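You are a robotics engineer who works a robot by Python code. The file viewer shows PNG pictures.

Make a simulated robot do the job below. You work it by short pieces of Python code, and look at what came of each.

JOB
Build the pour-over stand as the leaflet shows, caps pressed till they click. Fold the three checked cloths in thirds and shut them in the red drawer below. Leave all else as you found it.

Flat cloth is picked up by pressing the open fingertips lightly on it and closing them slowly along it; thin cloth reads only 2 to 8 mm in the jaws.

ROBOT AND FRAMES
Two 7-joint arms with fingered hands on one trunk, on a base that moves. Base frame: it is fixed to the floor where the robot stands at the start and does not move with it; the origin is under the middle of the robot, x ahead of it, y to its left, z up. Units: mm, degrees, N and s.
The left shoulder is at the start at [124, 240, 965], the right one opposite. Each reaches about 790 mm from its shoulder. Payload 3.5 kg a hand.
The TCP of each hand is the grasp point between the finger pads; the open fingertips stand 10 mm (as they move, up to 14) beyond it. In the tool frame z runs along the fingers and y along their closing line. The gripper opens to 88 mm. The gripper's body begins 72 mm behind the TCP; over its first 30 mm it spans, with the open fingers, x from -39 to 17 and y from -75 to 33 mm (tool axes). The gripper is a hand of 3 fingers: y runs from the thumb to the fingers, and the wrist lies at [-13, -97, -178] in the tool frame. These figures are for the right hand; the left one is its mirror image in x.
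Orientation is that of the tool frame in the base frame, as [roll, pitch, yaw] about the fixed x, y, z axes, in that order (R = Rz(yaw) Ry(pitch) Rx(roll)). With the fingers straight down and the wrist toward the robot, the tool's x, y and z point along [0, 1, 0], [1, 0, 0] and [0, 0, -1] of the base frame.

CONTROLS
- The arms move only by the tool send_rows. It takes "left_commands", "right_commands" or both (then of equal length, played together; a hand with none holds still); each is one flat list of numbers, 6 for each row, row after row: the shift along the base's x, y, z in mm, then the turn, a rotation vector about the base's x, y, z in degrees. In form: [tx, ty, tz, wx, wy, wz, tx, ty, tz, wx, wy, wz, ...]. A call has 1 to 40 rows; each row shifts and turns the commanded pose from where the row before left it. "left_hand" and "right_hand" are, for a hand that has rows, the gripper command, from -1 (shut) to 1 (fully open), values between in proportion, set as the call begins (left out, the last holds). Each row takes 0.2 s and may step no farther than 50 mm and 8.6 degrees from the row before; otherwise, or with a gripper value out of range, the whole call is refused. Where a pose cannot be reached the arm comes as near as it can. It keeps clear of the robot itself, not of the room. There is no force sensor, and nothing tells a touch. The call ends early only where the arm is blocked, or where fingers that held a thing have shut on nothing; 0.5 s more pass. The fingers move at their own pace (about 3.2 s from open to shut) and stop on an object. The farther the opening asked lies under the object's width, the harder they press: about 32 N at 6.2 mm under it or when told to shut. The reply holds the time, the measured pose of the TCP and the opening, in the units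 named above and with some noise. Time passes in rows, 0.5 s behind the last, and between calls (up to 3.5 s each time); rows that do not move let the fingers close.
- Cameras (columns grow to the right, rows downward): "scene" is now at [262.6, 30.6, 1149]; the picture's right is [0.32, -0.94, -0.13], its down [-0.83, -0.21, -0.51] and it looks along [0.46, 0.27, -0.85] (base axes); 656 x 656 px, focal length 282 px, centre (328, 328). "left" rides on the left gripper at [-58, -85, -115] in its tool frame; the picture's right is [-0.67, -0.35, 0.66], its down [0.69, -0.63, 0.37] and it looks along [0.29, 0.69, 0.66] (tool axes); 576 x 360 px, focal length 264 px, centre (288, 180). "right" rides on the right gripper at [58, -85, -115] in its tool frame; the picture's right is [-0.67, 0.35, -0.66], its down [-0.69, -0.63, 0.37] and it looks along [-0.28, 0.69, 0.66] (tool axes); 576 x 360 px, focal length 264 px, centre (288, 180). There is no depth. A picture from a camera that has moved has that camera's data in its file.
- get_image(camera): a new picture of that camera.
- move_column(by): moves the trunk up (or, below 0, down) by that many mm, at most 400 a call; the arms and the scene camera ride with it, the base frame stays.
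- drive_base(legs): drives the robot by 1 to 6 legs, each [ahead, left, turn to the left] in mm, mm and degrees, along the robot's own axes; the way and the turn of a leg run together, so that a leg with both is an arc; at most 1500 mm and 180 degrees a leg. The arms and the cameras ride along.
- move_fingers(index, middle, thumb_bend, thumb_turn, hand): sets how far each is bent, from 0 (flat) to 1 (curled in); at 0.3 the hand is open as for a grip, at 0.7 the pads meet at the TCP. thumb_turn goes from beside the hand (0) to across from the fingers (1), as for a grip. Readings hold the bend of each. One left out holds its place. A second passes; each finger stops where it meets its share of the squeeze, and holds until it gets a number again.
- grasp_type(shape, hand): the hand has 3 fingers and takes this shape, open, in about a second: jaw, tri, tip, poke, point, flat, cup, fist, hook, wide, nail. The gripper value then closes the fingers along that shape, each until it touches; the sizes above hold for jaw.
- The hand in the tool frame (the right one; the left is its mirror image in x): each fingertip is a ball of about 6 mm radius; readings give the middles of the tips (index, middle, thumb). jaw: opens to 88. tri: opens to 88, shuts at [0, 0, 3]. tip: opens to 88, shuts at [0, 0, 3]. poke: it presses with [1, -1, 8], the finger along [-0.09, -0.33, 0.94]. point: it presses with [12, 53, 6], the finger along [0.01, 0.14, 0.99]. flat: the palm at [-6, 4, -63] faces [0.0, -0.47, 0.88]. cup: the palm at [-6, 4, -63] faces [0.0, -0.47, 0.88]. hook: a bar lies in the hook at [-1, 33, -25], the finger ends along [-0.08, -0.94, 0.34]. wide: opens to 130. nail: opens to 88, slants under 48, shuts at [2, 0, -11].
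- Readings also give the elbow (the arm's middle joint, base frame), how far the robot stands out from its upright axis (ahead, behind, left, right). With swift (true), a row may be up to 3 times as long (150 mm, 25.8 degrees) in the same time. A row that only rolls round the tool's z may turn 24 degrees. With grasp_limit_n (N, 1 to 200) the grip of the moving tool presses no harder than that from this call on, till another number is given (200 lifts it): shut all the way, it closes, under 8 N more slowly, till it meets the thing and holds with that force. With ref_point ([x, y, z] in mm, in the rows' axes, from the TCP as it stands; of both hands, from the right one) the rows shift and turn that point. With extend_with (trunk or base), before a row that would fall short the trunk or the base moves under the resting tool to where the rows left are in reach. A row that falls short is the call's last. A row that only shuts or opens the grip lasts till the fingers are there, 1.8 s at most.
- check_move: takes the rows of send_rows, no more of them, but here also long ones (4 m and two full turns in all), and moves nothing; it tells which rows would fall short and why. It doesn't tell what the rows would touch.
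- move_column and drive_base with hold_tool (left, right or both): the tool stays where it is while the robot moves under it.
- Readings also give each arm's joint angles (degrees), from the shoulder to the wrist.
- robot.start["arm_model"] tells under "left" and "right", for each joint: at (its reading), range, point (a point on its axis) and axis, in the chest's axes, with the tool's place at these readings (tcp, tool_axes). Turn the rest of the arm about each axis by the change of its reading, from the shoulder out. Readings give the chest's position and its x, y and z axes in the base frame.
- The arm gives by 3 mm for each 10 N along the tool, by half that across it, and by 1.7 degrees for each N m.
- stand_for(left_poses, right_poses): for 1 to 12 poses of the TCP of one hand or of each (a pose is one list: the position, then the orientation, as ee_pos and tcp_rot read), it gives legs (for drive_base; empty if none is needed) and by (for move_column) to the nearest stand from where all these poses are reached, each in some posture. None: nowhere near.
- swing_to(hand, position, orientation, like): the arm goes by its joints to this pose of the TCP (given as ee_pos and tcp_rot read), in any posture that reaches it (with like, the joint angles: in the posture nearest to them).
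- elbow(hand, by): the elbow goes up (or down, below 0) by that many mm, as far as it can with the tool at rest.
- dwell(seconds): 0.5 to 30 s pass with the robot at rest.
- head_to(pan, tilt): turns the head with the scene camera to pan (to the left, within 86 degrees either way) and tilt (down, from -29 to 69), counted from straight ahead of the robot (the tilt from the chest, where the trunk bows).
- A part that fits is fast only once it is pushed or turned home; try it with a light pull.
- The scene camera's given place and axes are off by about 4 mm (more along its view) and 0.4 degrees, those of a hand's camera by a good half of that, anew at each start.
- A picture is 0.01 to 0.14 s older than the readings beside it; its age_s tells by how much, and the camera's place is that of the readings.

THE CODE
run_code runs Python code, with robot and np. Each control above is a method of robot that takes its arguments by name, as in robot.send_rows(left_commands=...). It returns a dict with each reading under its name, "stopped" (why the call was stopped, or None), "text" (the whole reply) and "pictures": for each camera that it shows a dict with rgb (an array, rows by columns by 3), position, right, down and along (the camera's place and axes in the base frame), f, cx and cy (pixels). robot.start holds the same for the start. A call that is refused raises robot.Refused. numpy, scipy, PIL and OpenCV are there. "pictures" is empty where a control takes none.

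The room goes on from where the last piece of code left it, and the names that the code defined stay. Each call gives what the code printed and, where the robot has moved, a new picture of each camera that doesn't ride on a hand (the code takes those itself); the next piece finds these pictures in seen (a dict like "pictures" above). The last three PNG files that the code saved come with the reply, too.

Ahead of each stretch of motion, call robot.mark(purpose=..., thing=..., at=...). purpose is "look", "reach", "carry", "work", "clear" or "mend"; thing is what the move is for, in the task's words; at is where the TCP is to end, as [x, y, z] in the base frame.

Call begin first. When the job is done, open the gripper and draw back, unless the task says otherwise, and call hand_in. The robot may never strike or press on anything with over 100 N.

Request:
begin()

```text
The code runs in /workdir/runs/start0.
clock: 0.0
left_ee_pos: [467.1, 309.9, 907.4]
left_tcp_rot: [180.0, 0.0, 89.9]
left_grip_width: 87.6
left_shape: jaw
left_bend: [0.3, 0.3, 0.3, 0.97]
left_fingertips: [[-4.3, 49.4, 2.1], [8.6, 49.4, 3.0], [-0.3, -50.3, 1.3]]
left_joint angles: [18.5, 99.7, 28.5, 133.9, 112.0, -94.3, 82.3]
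left_elbow: [181.0, 532.1, 1021.0]
right_ee_pos: [483.1, -90.6, 868.7]
right_tcp_rot: [-179.9, 0.1, 90.0]
right_grip_width: 87.6
right_shape: jaw
right_bend: [0.3, 0.3, 0.3, 0.97]
right_fingertips: [[5.5, 48.8, 1.5], [-8.9, 50.8, 2.7], [0.5, -49.1, 0.8]]
right_joint angles: [118.8, 64.3, -76.0, 135.3, -145.1, 108.2, -115.7]
right_elbow: [387.0, -390.0, 1072.0]
trunk travel left (down, up): [-76.0, 379.0]
robot x, y, heading: [-1.0, -3.3, 0.0]
stands out: [550.0, 240.0, 600.0, 450.0]
chest position: [85.0, 0.8, 979.3]
chest axes: [[0.9287, -0.0003, -0.3708], [0.0, 1.0, -0.0008], [0.3708, 0.0008, 0.9287]]
head pan, tilt: [19.9, 38.2]
at 0 s; pictures: scene
```

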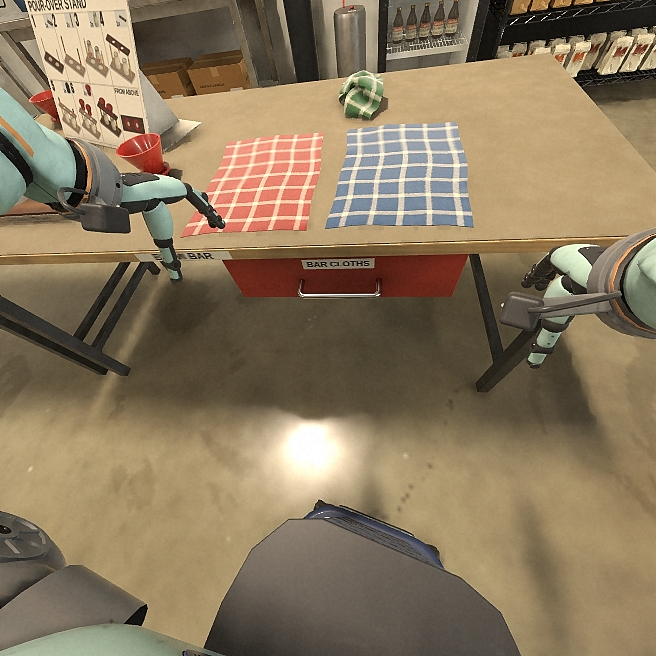

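```python
import json
for k,v in robot.start.items():
    if k=='pictures':
        for c,p in v.items(): print(c,{a:b for a,b in p.items() if a!='rgb'})
    else: print(k,v)
print([m for m in dir(robot) if not m.startswith('_')])
from PIL import Image
def save(p,name,crop=None,scale=1):
    im=Image.fromarray(np.array(p['rgb']).astype(np.uint8))
    if crop: im=im.crop(crop)
    if scale!=1: im=im.resize((int(im.width*scale),int(im.height*scale)),Image.LANCZOS)
    im.save(name)
for c in ['left','right']:
    r=robot.get_image(camera=c)
    save(r['pictures'][c],c+'.png',scale=2)
save(robot.start['pictures']['scene'],'s.png',(0,0,250,250),4)
```

```text
stopped None
text clock: 0.0
left_ee_pos: [467.1, 309.9, 907.4]
left_tcp_rot: [180.0, 0.0, 89.9]
left_grip_width: 87.6
left_shape: jaw
left_bend: [0.3, 0.3, 0.3, 0.97]
left_fingertips: [[-4.3, 49.4, 2.1], [8.6, 49.4, 3.0], [-0.3, -50.3, 1.3]]
left_joint angles: [18.5, 99.7, 28.5, 133.9, 112.0, -94.3, 82.3]
left_elbow: [181.0, 532.1, 1021.0]
right_ee_pos: [483.1, -90.6, 868.7]
right_tcp_rot: [-179.9, 0.1, 90.0]
right_grip_width: 87.6
right_shape: jaw
right_bend: [0.3, 0.3, 0.3, 0.97]
right_fingertips: [[5.5, 48.8, 1.5], [-8.9, 50.8, 2.7], [0.5, -49.1, 0.8]]
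right_joint angles: [118.8, 64.3, -76.0, 135.3, -145.1, 108.2, -115.7]
right_elbow: [387.0, -390.0, 1072.0]
trunk travel left (down, up): [-76.0, 379.0]
robot x, y, heading: [-1.0, -3.3, 0.0]
stands out: [550.0, 240.0, 600.0, 450.0]
chest position: [85.0, 0.8, 979.3]
chest axes: [[0.9287, -0.0003, -0.3708], [0.0, 1.0, -0.0008], [0.3708, 0.0008, 0.9287]]
head pan, tilt: [19.9, 38.2]
clock 0.0
left_ee_pos [467.1, 309.9, 907.4]
left_tcp_rot [180.0, 0.0, 89.9]
left_grip_width 87.6
left_shape jaw
left_bend [0.3, 0.3, 0.3, 0.97]
left_fingertips [[-4.3, 49.4, 2.1], [8.6, 49.4, 3.0], [-0.3, -50.3, 1.3]]
left_joint angles [18.5, 99.7, 28.5, 133.9, 112.0, -94.3, 82.3]
left_elbow [181.0, 532.1, 1021.0]
right_ee_pos [483.1, -90.6, 868.7]
right_tcp_rot [-179.9, 0.1, 90.0]
right_grip_width 87.6
right_shape jaw
right_bend [0.3, 0.3, 0.3, 0.97]
right_fingertips [[5.5, 48.8, 1.5], [-8.9, 50.8, 2.7], [0.5, -49.1, 0.8]]
right_joint angles [118.8, 64.3, -76.0, 135.3, -145.1, 108.2, -115.7]
right_elbow [387.0, -390.0, 1072.0]
trunk travel left (down, up) [-76.0, 379.0]
robot x, y, heading [-1.0, -3.3, 0.0]
stands out [550.0, 240.0, 600.0, 450.0]
chest position [85.0, 0.8, 979.3]
chest axes [[0.9287, -0.0003, -0.3708], [0.0, 1.0, -0.0008], [0.3708, 0.0008, 0.9287]]
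head pan, tilt [19.9, 38.2]
scene {'position': array([ 262.6,   30.6, 1149. ]), 'right': array([ 0.3164, -0.9403, -0.1255]), 'down': array([-0.8314, -0.2111, -0.5141]), 'along': array([ 0.4569,  0.267 , -0.8485]), 'f': 282.3, 'cx': 328.0, 'cy': 328.0, 'age_s': 0.054}
right {'position': array([398.9, -31.9, 983.9]), 'right': array([ 0.3491, -0.669 ,  0.6561]), 'down': array([-0.6295, -0.6862, -0.3647]), 'along': array([ 0.6941, -0.2857, -0.6607]), 'f': 263.9, 'cx': 288.0, 'cy': 180.0, 'age_s': 0.029}
left {'position': array([ 381.3,  252.4, 1022.7]), 'right': array([-0.3484, -0.6696, -0.6559]), 'down': array([-0.628 ,  0.6862, -0.367 ]), 'along': array([ 0.6959,  0.284 , -0.6596]), 'f': 263.9, 'cx': 288.0, 'cy': 180.0, 'age_s': 0.027}
arm_model {'left': {'at': [18.54, 99.71, 28.45, 133.95, 111.98, -94.33, 82.35], 'range': [[-66.0, 170.0], [-23.0, 147.0], [-147.0, 147.0], [2.0, 144.0], [-164.0, 164.0], [-164.0, 164.0], [-172.0, 172.0]], 'point': [[35.5, 172.2, 0.2], [41.8, 239.3, 1.2], [45.4, 328.1, 17.2], [73.5, 531.0, 75.0], [130.3, 475.5, 129.0], [220.0, 321.0, 205.4], [267.2, 321.0, 177.1]], 'axis': [[0.0016, -0.9551, -0.2963], [0.9468, -0.0939, 0.3078], [-0.0403, -0.9835, -0.1761], [0.7318, 0.091, -0.6754], [-0.4618, 0.795, -0.3933], [-0.8706, -0.1134, -0.4788], [-0.8575, -0.0001, 0.5145]], 'slides': [False, False, False, False, False, False, False], 'tcp': [376.5, 308.4, 76.9], 'tool_axes': [[0.001, 1.0, 0.002], [0.927, -0.0017, 0.3752], [0.3752, 0.0015, -0.9269]]}, 'right': {'at': [118.76, 64.28, -76.04, 135.29, -145.1, 108.21, -115.67], 'range': [[-66.0, 170.0], [-23.0, 147.0], [-147.0, 147.0], [2.0, 144.0], [-164.0, 164.0], [-164.0, 164.0], [-172.0, 172.0]], 'point': [[35.6, -173.8, -0.1], [52.9, -232.5, 28.1], [106.6, -287.0, 76.1], [246.6, -391.2, 197.9], [262.9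, -296.8, 202.7], [249.9, -104.8, 175.3], [297.0, -104.8, 146.8]], 'axis': [[-0.001, -0.9556, 0.2948], [0.4849, -0.2583, -0.8356], [0.5947, -0.6032, 0.5315], [-0.6253, 0.0686, 0.7774], [-0.0671, 0.9877, -0.1411], [0.0253, 0.3758, -0.9264], [0.8564, 0.0004, -0.5164]], 'slides': [False, False, False, False, False, False, False], 'tcp': [406.1, -92.0, 46.4], 'tool_axes': [[-0.0001, 1.0, 0.0007], [0.9278, -0.0002, 0.3731], [0.3731, 0.0006, -0.9278]]}}
['Refused', 'start']
at 0 s; pictures: left.png, right.png, s.png
```

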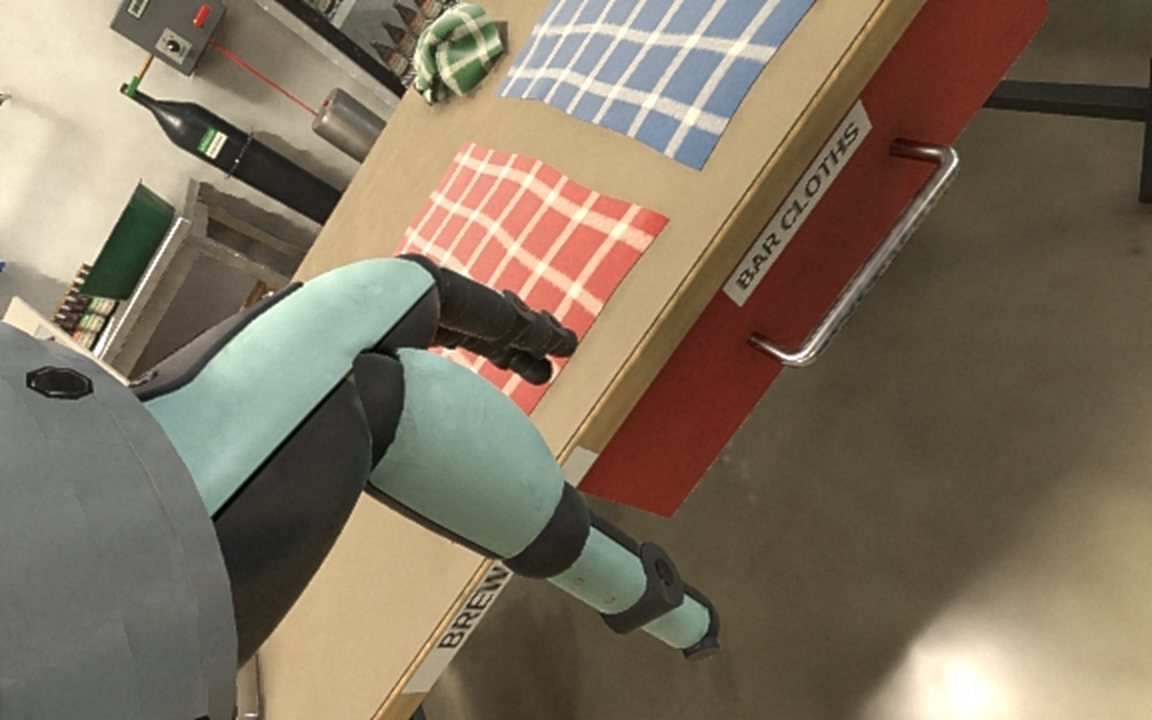

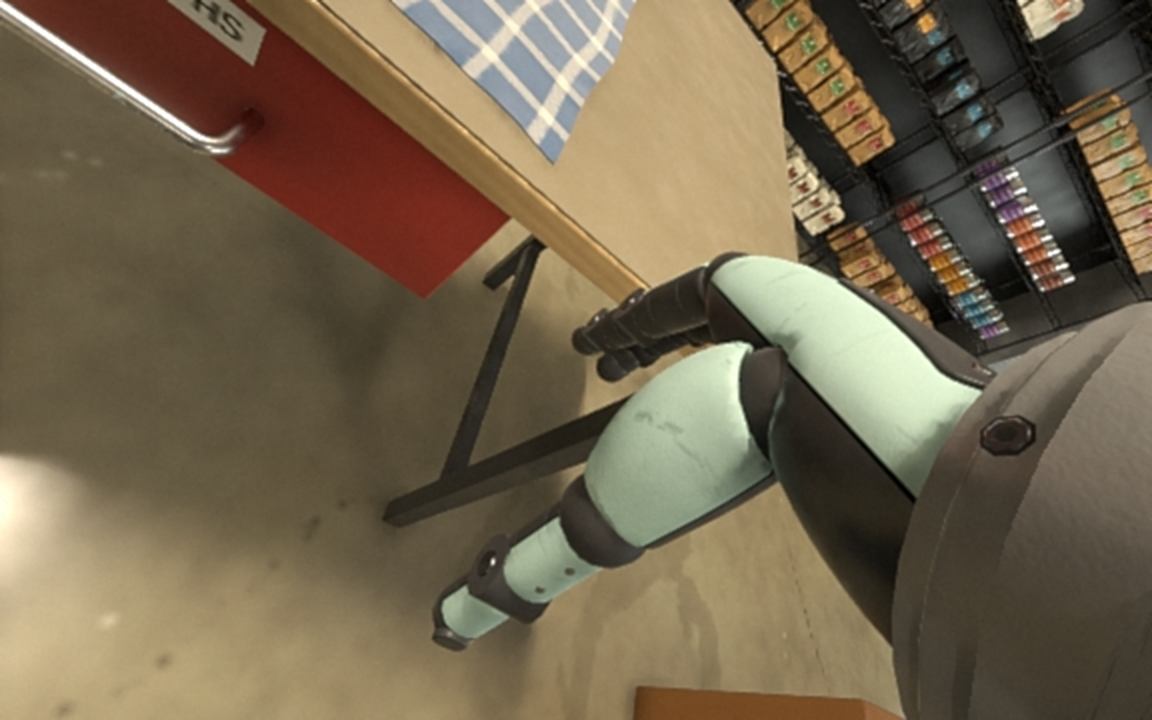

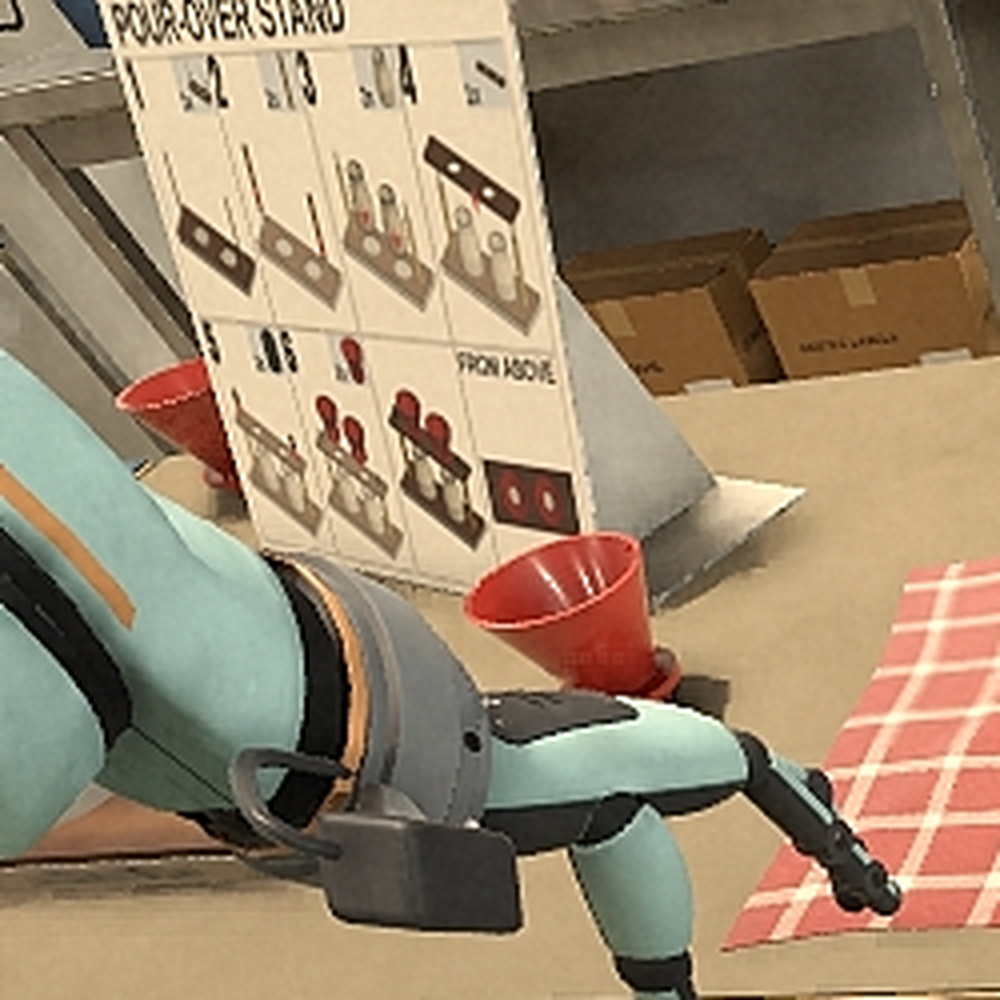

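```python
from scipy.spatial.transform import Rotation as Rot
import cv2
np.set_printoptions(precision=1,suppress=True,linewidth=160)
def ray(p,u,v):
    d=np.array(p['along'])+np.array(p['right'])*(u-p['cx'])/p['f']+np.array(p['down'])*(v-p['cy'])/p['f']
    return np.array(p['position'],float),d/np.linalg.norm(d)
def onz(p,u,v,z):
    o,d=ray(p,u,v); return o+d*(z-o[2])/d[2]
def proj(p,X):
    X=np.array(X,float)-np.array(p['position']); z=X@np.array(p['along'])
    return np.array([p['cx']+p['f']*(X@np.array(p['right']))/z,p['cy']+p['f']*(X@np.array(p['down']))/z]).T
def tri(obs):
    A=np.zeros((3,3));b=np.zeros(3)
    for p,u,v in obs:
        o,d=ray(p,u,v);M=np.eye(3)-np.outer(d,d);A+=M;b+=M@o
    X=np.linalg.solve(A,b)
    return X,[np.round(proj(p,X)-[u,v],1).tolist() for p,u,v in obs]
def pic(c): return robot.get_image(camera=c)['pictures'][c]
S0=robot.start['pictures']['scene'];L0=pic('left');R0=pic('right')
print('blue near-left',tri([(S0,325.5,228),(L0,701/2,169/2)]))
print('blue near-right',tri([(S0,473,227),(R0,554/2,164/2)]))
print('red near-right',tri([(S0,307,231),(L0,669/2,217/2)]))
print('red far-right',tri([(S0,323,133),(L0,466/2,142/2)]))
print('blue far-left',tri([(S0,347.5,129),(L0,496/2,95/2)]))
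print('handle L',tri([(S0,300,295),(L0,797/2,358/2)]))
print('handle R',tri([(S0,380,295),(L0,952/2,155/2),(R0,215/2,147/2)]))
print('drawer BL',tri([(S0,242,296),(L0,670/2,517/2)]))
print('drawer BR',tri([(S0,452,297),(R0,426/2,298/2)]))
save(S0,'s.png',(150,50,550,330),3)
```

```text
blue near-left (array([652.2, 212.8, 802.8]), [[0.0, -0.0], [0.0, 0.0]])
blue near-right (array([687.4, -33.7, 810.2]), [[-0.7, 0.4], [0.9, 0.1]])
red near-right (array([641.2, 245.8, 802.4]), [[-0.0, -0.9], [1.0, 0.8]])
red far-right (array([988.5, 334.9, 802.4]), [[-0.1, -0.5], [0.4, 0.2]])
blue far-left (array([1010.2,  276.8,  801.1]), [[0.1, 0.2], [-0.2, -0.1]])
handle L (array([568.2, 253.2, 701. ]), [[0.5, -1.5], [1.5, 2.0]])
handle R (array([608.5,  99.6, 696.4]), [[-0.9, -2.0], [1.7, 0.3], [0.3, 2.5]])
drawer BL (array([557.8, 401.1, 666.5]), [[0.7, -1.2], [0.9, 1.9]])
drawer BR (array([640.8, -37. , 687.9]), [[0.6, -1.6], [-1.9, 1.5]])
at 0 s; pictures: s.png
```

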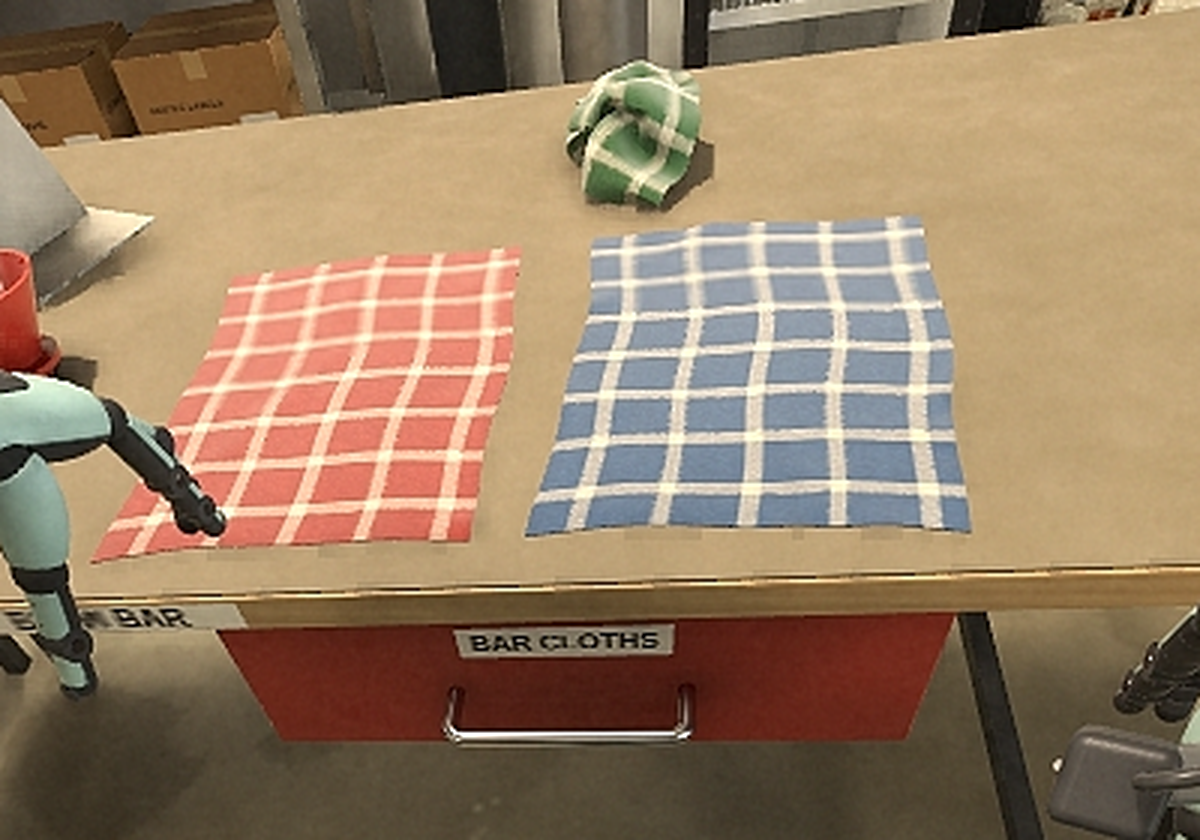

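```python
for u,v in [(230,251),(400,244.5),(620,237),(5,255)]: print(onz(S0,u,v,802))
robot.mark(purpose="look",thing="leaflet and pour-over stand parts",at=[467,310,907])
r=robot.head_to(pan=52,tilt=12)
print(r['text'])
S1=pic('scene');save(S1,'s.png',scale=2)
```

```text
[562.2 370.4 802. ]
[635.8  73.3 802. ]
[ 711.9 -241.7  802. ]
[450.6 878.4 802. ]
clock: 1.4
left_ee_pos: [466.9, 309.7, 907.6]
left_tcp_rot: [180.0, 0.1, 89.9]
left_grip_width: 87.6
left_shape: jaw
left_bend: [0.3, 0.3, 0.3, 0.97]
left_fingertips: [[-4.3, 49.4, 2.1], [8.6, 49.4, 3.0], [-0.3, -50.3, 1.3]]
left_joint angles: [18.6, 99.7, 28.5, 134.0, 112.1, -94.4, 82.4]
left_elbow: [181.0, 532.1, 1021.0]
right_ee_pos: [483.2, -90.2, 868.3]
right_tcp_rot: [-179.8, 0.1, 90.0]
right_grip_width: 87.6
right_shape: jaw
right_bend: [0.3, 0.3, 0.3, 0.97]
right_fingertips: [[5.5, 48.8, 1.5], [-8.9, 50.8, 2.7], [0.5, -49.1, 0.8]]
right_joint angles: [118.8, 64.2, -76.1, 135.2, -145.1, 108.2, -115.7]
right_elbow: [388.0, -390.0, 1071.9]
trunk travel left (down, up): [-76.0, 379.0]
robot x, y, heading: [-1.0, -3.3, 0.0]
stands out: [550.0, 240.0, 600.0, 450.0]
chest position: [85.0, 0.8, 979.3]
chest axes: [[0.9287, -0.0003, -0.3708], [0.0, 1.0, -0.0009], [0.3708, 0.0008, 0.9287]]
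head pan, tilt: [51.9, 12.1]
at 1 s; pictures: scene, s.png
```

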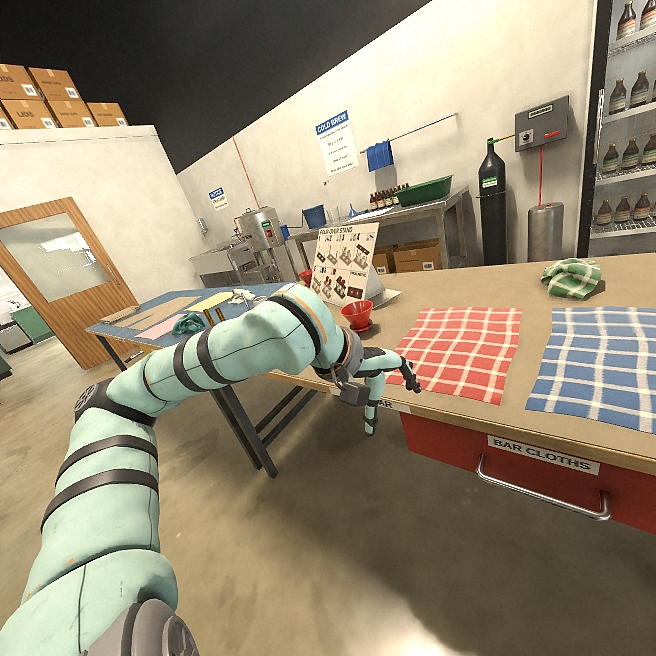

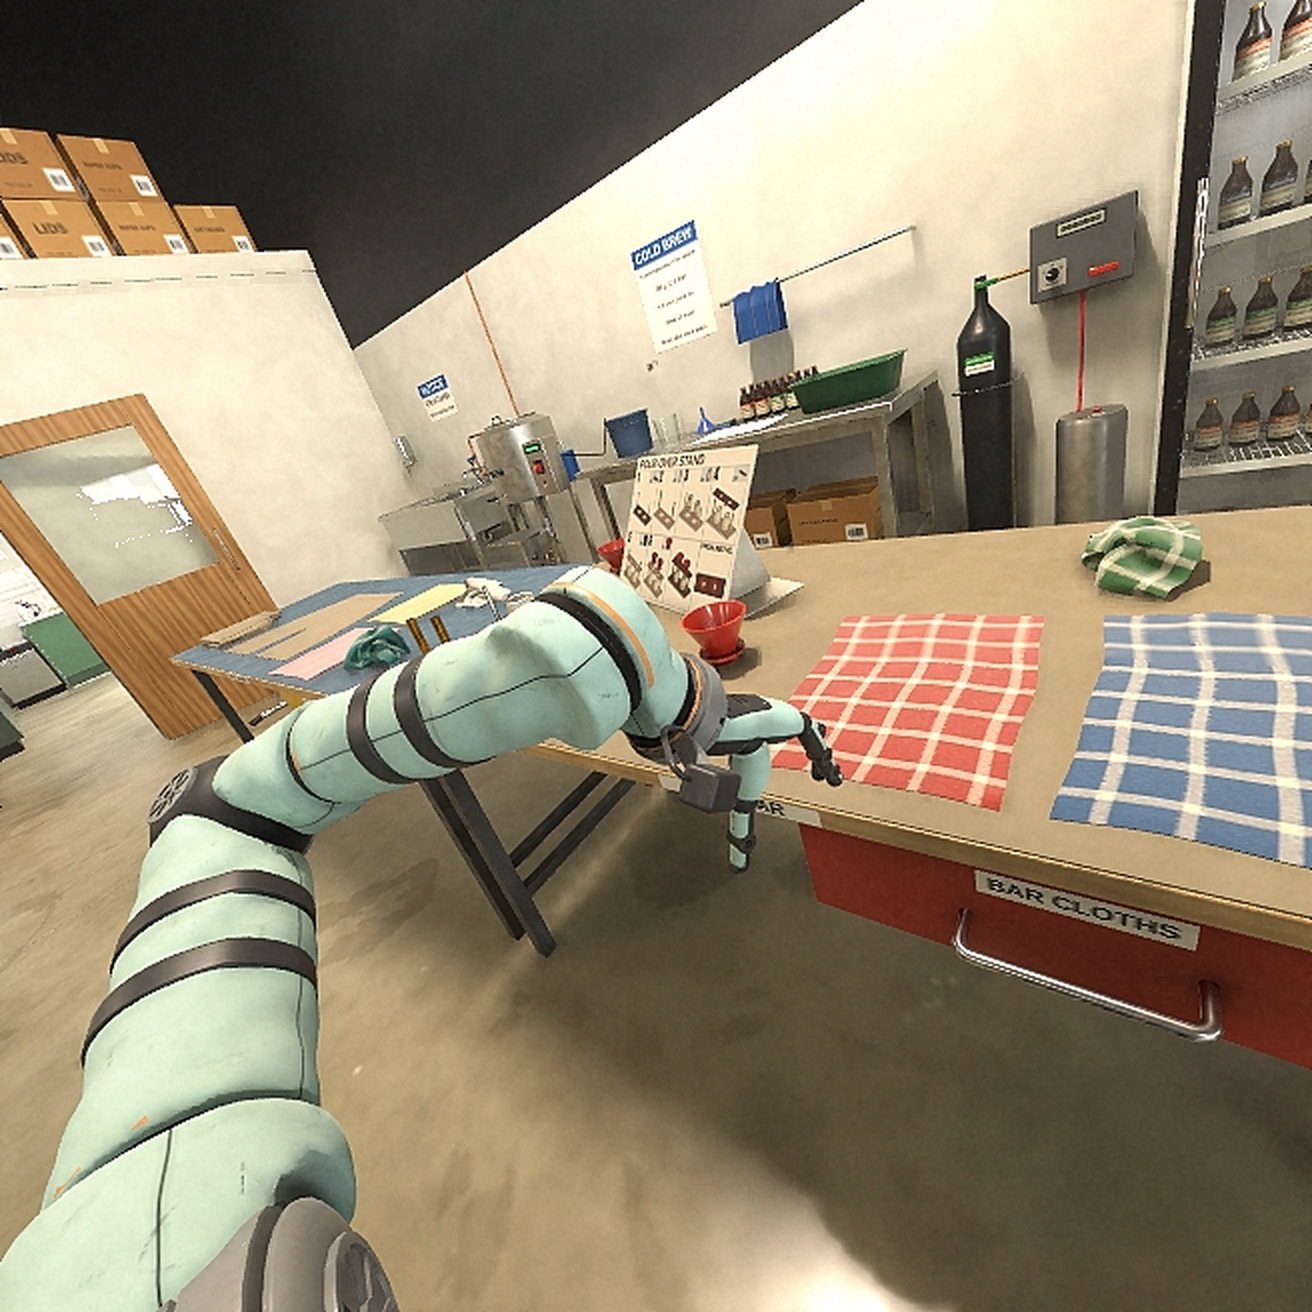

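```python
th=np.radians(13.1);U=np.array([np.cos(th),np.sin(th),0]);V=np.array([-np.sin(th),np.cos(th),0])
def T(X): X=np.array(X,float); return np.array([X@U,X@V,X[2]])
def B(t): return U*t[0]+V*t[1]+np.array([0,0,t[2]])
for n,(u,v,z) in dict(cone=(361,328,802),leafletR=(357,307,802),leafletL=(311,294,802),cone2=(305,272,880),post=(208,315,900),post2=(220,313,900),leg=(275,476,0),leg2=(259,469,0),edge=(270,375,802),edge2=(640,455,802)).items():
    X=onz(S1,u,v,z);print(n,X,T(X))
for n,(u,v,z) in dict(legL=(127,376,0),legR=(481,391,0),basefront=(320,500,300),basefront2=(440,560,300),far=(545,55,802),far2=(200,95,802),green=(362,110,802)).items():
    X=onz(S0,u,v,z);print(n,X,T(X))
save(S1,'s.png',(150,210,420,400),5)
```

```text
cone [751.5 682.8 802. ] [886.7 494.7 802. ]
leafletR [865.3 811.9 802. ] [1026.8  594.6  802. ]
leafletL [ 915.  1170.7  802. ] [1156.6  932.9  802. ]
cone2 [ 988.4 1277.7  880. ] [1252.3 1020.4  880. ]
post [ 482.  1282.6  900. ] [ 760.2 1140.   900. ]
post2 [ 515.7 1225.2  900. ] [ 780.  1076.4  900. ]
leg [ 392.1 1247.3    0. ] [ 664.6 1126.     0. ]
leg2 [ 353.4 1364.6    0. ] [ 653.5 1248.9    0. ]
edge [454.5 757.9 802. ] [614.5 635.2 802. ]
edge2 [632.   79.6 802. ] [633.5 -65.7 802. ]
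legL [ 385.1 1253.     0. ] [ 659.1 1133.1    0. ]
legR [ 756.  -292.2    0. ] [ 670.1 -456.     0. ]
basefront [219.6 151.6 300. ] [248.3  97.9 300. ]
basefront2 [ 197.8 -149.1  300. ] [ 158.8 -190.   300. ]
far [1428.1 -164.4  802. ] [1353.7 -483.8  802. ]
far2 [1207.1  850.3  802. ] [1368.4  554.6  802. ]
green [1108.2  266.2  802. ] [1139.7    8.1  802. ]
at 1 s; pictures: s.png
```

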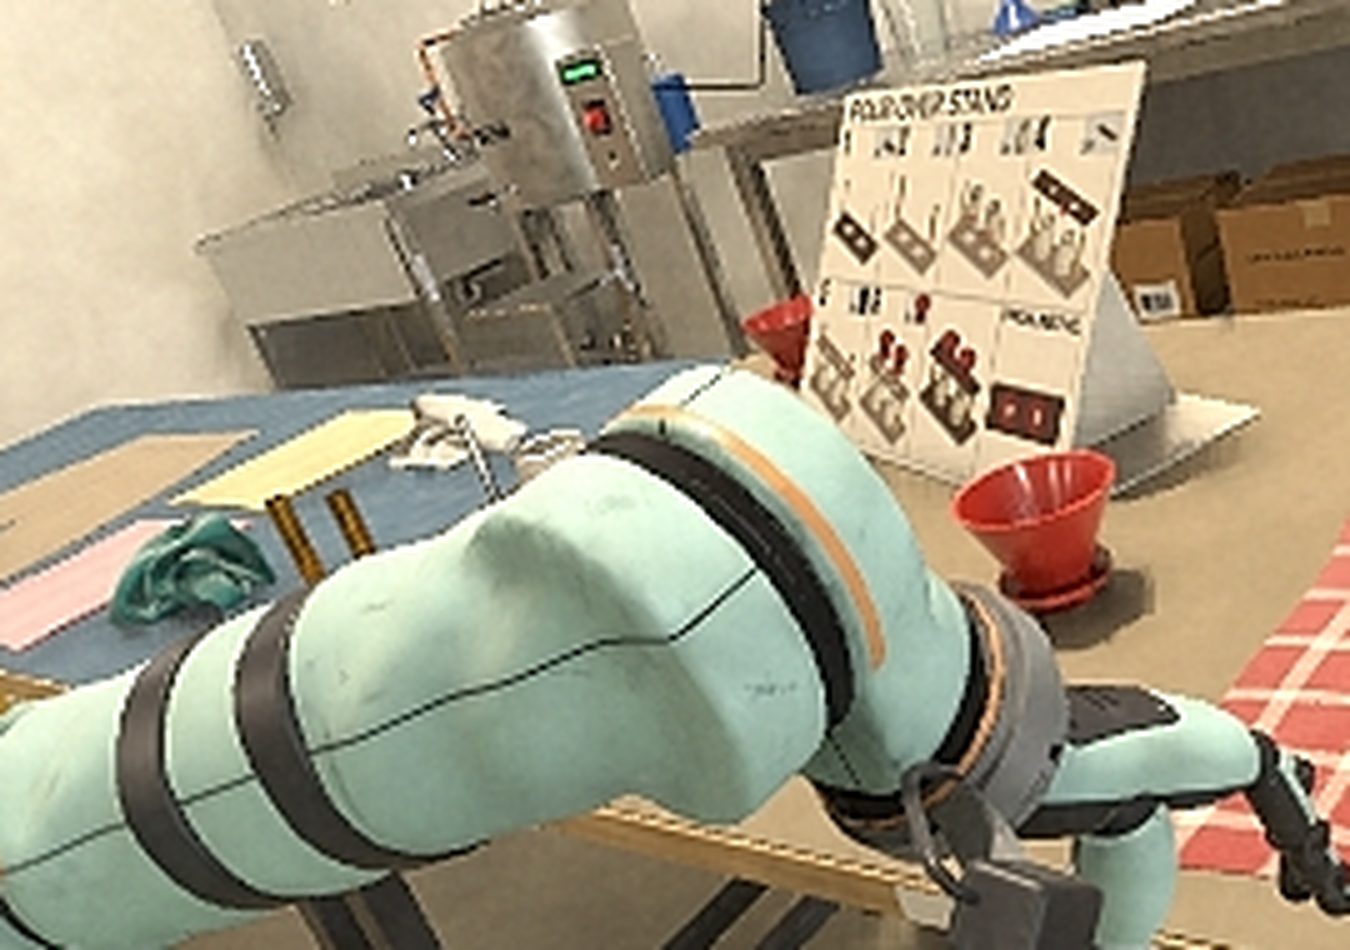

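```python
def legto(r,x,y,h):
    x0,y0,h0=r['robot x, y, heading']; d=np.array([x-x0,y-y0]); t=np.radians(h-h0); a=-(np.radians(h0)+t/2)
    k=1 if abs(t)<1e-6 else (t/2)/np.sin(t/2)
    return [float(k*(d[0]*np.cos(a)-d[1]*np.sin(a))),float(k*(d[0]*np.sin(a)+d[1]*np.cos(a))),float(h-h0)]
robot.mark(purpose="reach",thing="pour-over stand parts",at=[350,1190,1090])
r=robot.move_column(by=200)
print(r['text'])
g=B([150,770,0])
r=robot.drive_base(legs=[legto(r,g[0],g[1],13.1)])
r=robot.head_to(pan=0,tilt=32)
print(r['text'])
S2=pic('scene');save(S2,'s.png',scale=2)
```

```text
clock: 4.5
left_ee_pos: [467.5, 310.5, 1106.0]
left_tcp_rot: [-179.8, -0.2, 89.9]
left_grip_width: 87.6
left_shape: jaw
left_bend: [0.3, 0.3, 0.3, 0.97]
left_fingertips: [[-4.3, 49.4, 2.1], [8.6, 49.4, 3.0], [-0.3, -50.3, 1.3]]
left_joint angles: [-18.3, 142.6, 16.8, 116.5, 106.6, -34.4, 62.3]
left_elbow: [132.0, 422.0, 1418.0]
right_ee_pos: [483.9, -90.2, 1067.0]
right_tcp_rot: [-179.8, -0.1, 90.0]
right_grip_width: 87.6
right_shape: jaw
right_bend: [0.3, 0.3, 0.3, 0.97]
right_fingertips: [[5.5, 48.8, 1.5], [-8.9, 50.8, 2.7], [0.5, -49.1, 0.8]]
right_joint angles: [106.9, 56.4, -91.5, 117.9, -138.8, 84.5, -112.7]
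right_elbow: [307.0, -372.0, 1318.0]
trunk travel left (down, up): [-276.0, 179.0]
robot x, y, heading: [-1.0, -3.3, 0.0]
stands out: [550.0, 230.0, 500.0, 440.0]
chest position: [-0.4, 0.7, 1200.0]
chest axes: [[0.996, -0.0001, -0.0891], [0.0, 1.0, -0.0006], [0.0891, 0.0006, 0.996]]
head pan, tilt: [51.9, 12.1]
clock: 10.8
left_ee_pos: [377.2, 1191.0, 1107.5]
left_tcp_rot: [-179.9, -0.2, 101.5]
left_grip_width: 87.6
left_shape: jaw
left_bend: [0.3, 0.3, 0.3, 0.97]
left_fingertips: [[-4.3, 49.4, 2.1], [8.6, 49.4, 3.0], [-0.3, -50.3, 1.3]]
left_joint angles: [-18.0, 142.5, 16.7, 116.6, 106.7, -34.5, 62.4]
left_elbow: [26.0, 1233.0, 1418.0]
right_ee_pos: [473.8, 801.3, 1068.6]
right_tcp_rot: [-179.9, -0.1, 101.6]
right_grip_width: 87.6
right_shape: jaw
right_bend: [0.3, 0.3, 0.3, 0.97]
right_fingertips: [[5.5, 48.8, 1.5], [-8.9, 50.8, 2.7], [0.5, -49.1, 0.8]]
right_joint angles: [107.0, 56.5, -91.4, 118.1, -138.8, 84.6, -112.7]
right_elbow: [357.0, 490.0, 1319.0]
trunk travel left (down, up): [-276.0, 179.0]
robot x, y, heading: [-14.7, 791.4, 11.8]
stands out: [550.0, 230.0, 500.0, 440.0]
chest position: [-18.8, 793.6, 1200.0]
chest axes: [[0.9758, 0.1999, -0.0885], [-0.2007, 0.9796, -0.0006], [0.0866, 0.0183, 0.9961]]
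head pan, tilt: [0.0, 32.0]
at 11 s; pictures: scene, s.png
```

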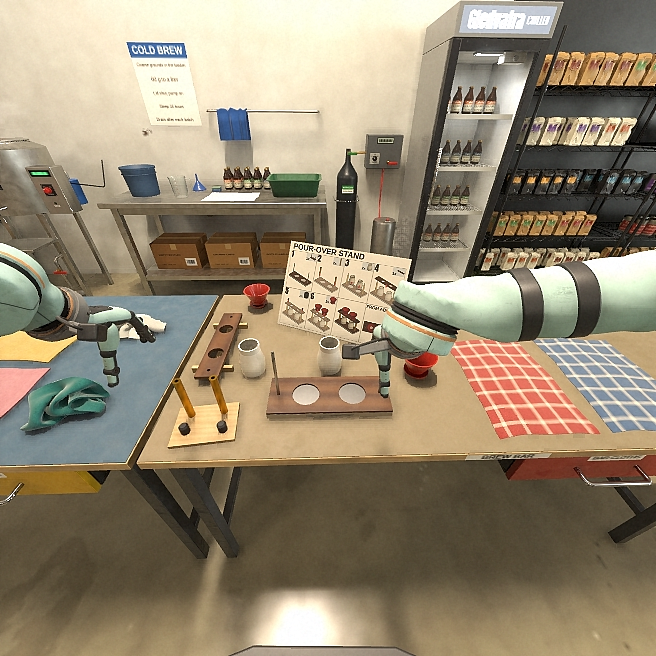

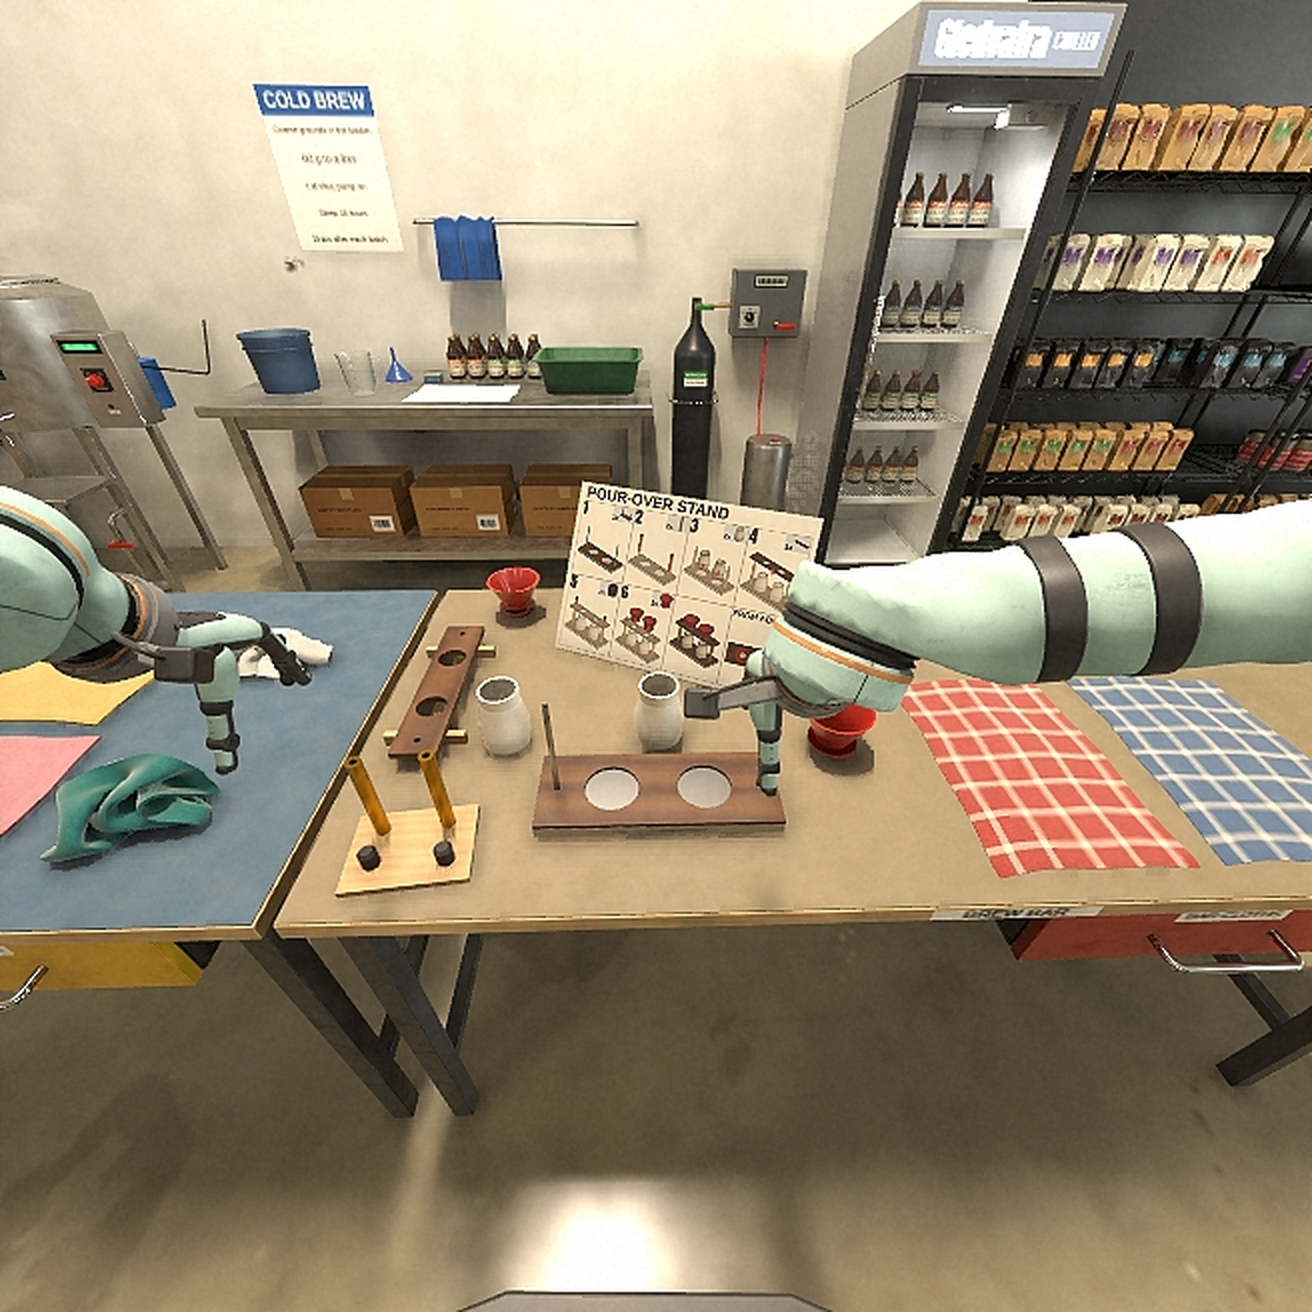

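```python
print({a:b for a,b in S2.items() if a!='rgb'})
save(S2,'s.png',(150,230,450,460),5)
L2=pic('left');R2=pic('right')
save(L2,'left.png',scale=2);save(R2,'right.png',scale=2)
```

```text
{'position': array([ 109.3,  820.1, 1422.2]), 'right': array([ 0.2, -1. ,  0. ]), 'down': array([-0.6, -0.1, -0.8]), 'along': array([ 0.8,  0.2, -0.6]), 'f': 282.3, 'cx': 328.0, 'cy': 328.0, 'age_s': 0.029}
at 11 s; pictures: s.png, left.png, right.png
```

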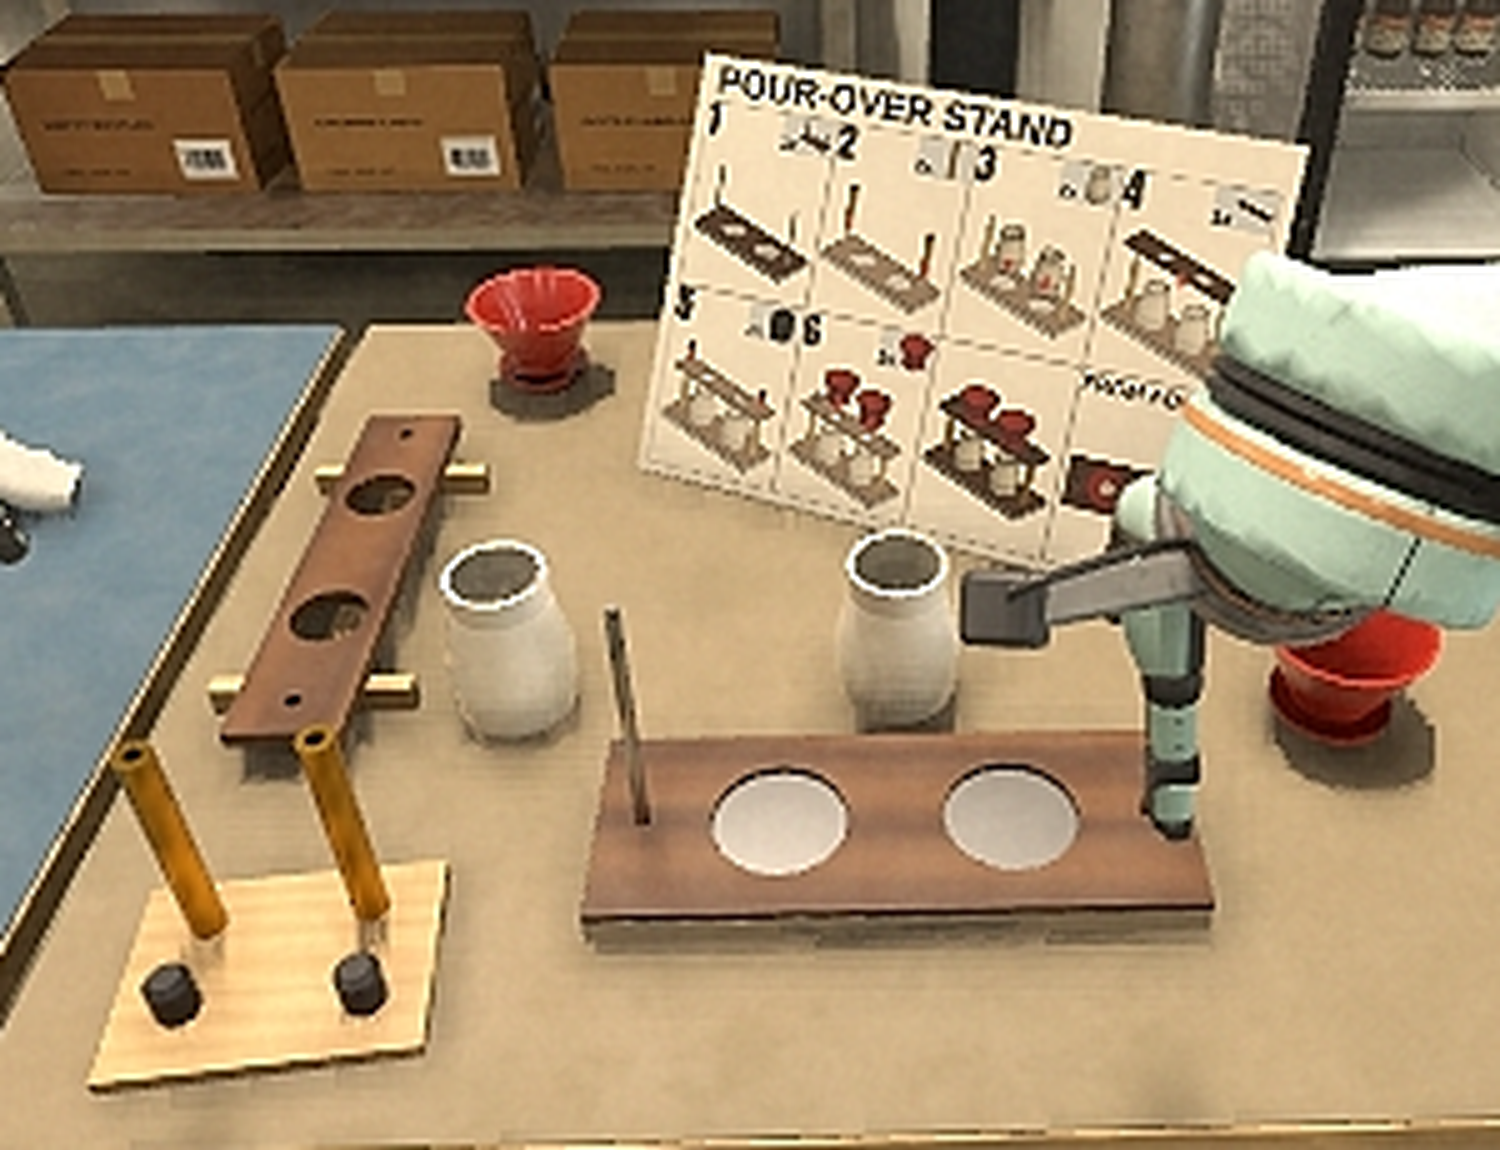

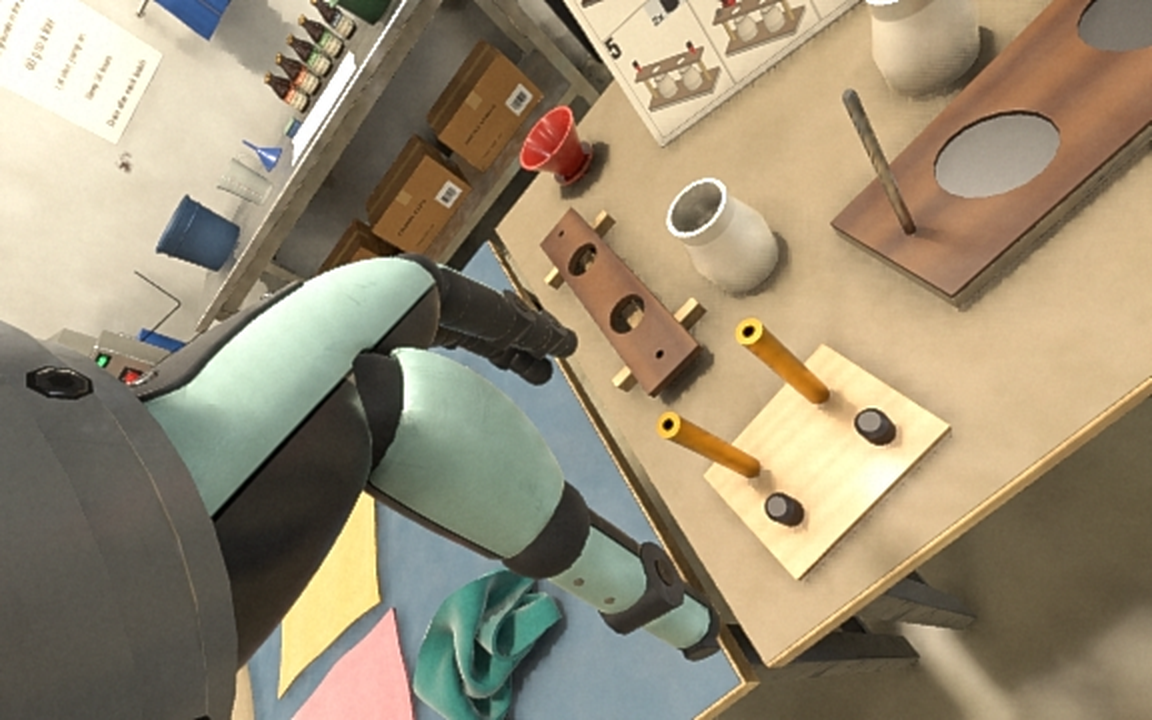

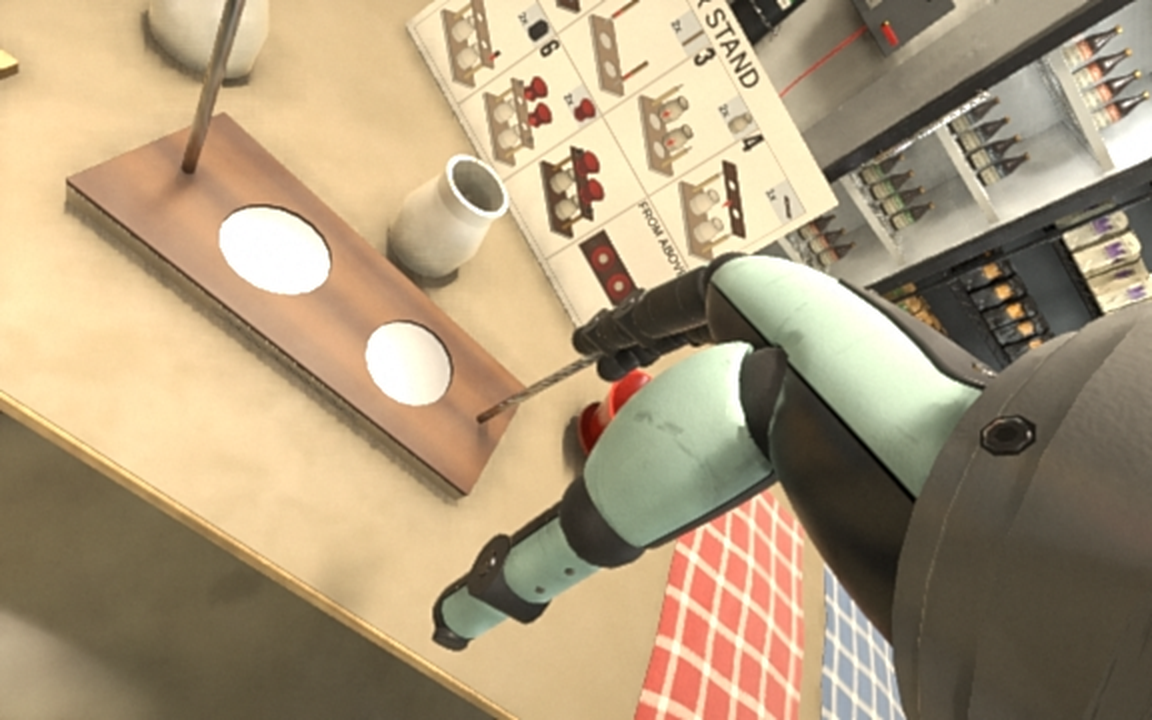

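```python
def rect(p,corners,name,W=1400,H=1000):
    M=cv2.getPerspectiveTransform(np.float32(corners),np.float32([[0,0],[W,0],[W,H],[0,H]]))
    Image.fromarray(cv2.warpPerspective(np.array(p['rgb']).astype(np.uint8),M,(W,H),flags=cv2.INTER_CUBIC)).save(name)
def avgpic(c,n=6):
    ps=[pic(c) for i in range(n)]
    p=dict(ps[-1]);p['rgb']=np.mean([np.array(q['rgb'],float) for q in ps],0)
    for k in ['position','right','down','along']: p[k]=np.mean([q[k] for q in ps],0)
    return p
from PIL import ImageDraw
def zoom(p,name,box,s=6,marks=None,grid=10):
    im=Image.fromarray(np.clip(np.array(p['rgb']),0,255).astype(np.uint8)).crop(box); im=im.resize((im.width*s,im.height*s),Image.BICUBIC)
    d=ImageDraw.Draw(im)
    if grid:
        for x in range((box[0]//grid+1)*grid,box[2],grid):
            X=(x-box[0])*s;d.line([X,0,X,8],fill=(255,255,0));d.text((X+2,8),str(x),fill=(0,255,255))
        for y in range((box[1]//grid+1)*grid,box[3],grid):
            Y=(y-box[1])*s;d.line([0,Y,8,Y],fill=(255,255,0));d.text((10,Y-5),str(y),fill=(0,255,255))
    if marks is not None:
        for m in marks:
            x,y=(m[0]-box[0])*s,(m[1]-box[1])*s
            d.ellipse([x-1.5,y-1.5,x+1.5,y+1.5],fill=(0,255,0))
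    im.save(name)
S2=avgpic('scene');L2=avgpic('left');R2=avgpic('right')
im=Image.fromarray(np.array(R2['rgb']).astype(np.uint8)).crop((190,0,430,180)).resize((1440,1080),Image.BICUBIC).rotate(57,expand=True,resample=Image.BICUBIC);im.save('leaf.png')
zoom(L2,'left.png',(250,30,500,300),5)
zoom(S2,'s.png',(160,300,300,455),8)
```

```text
at 11 s; pictures: leaf.png, left.png, s.png
```

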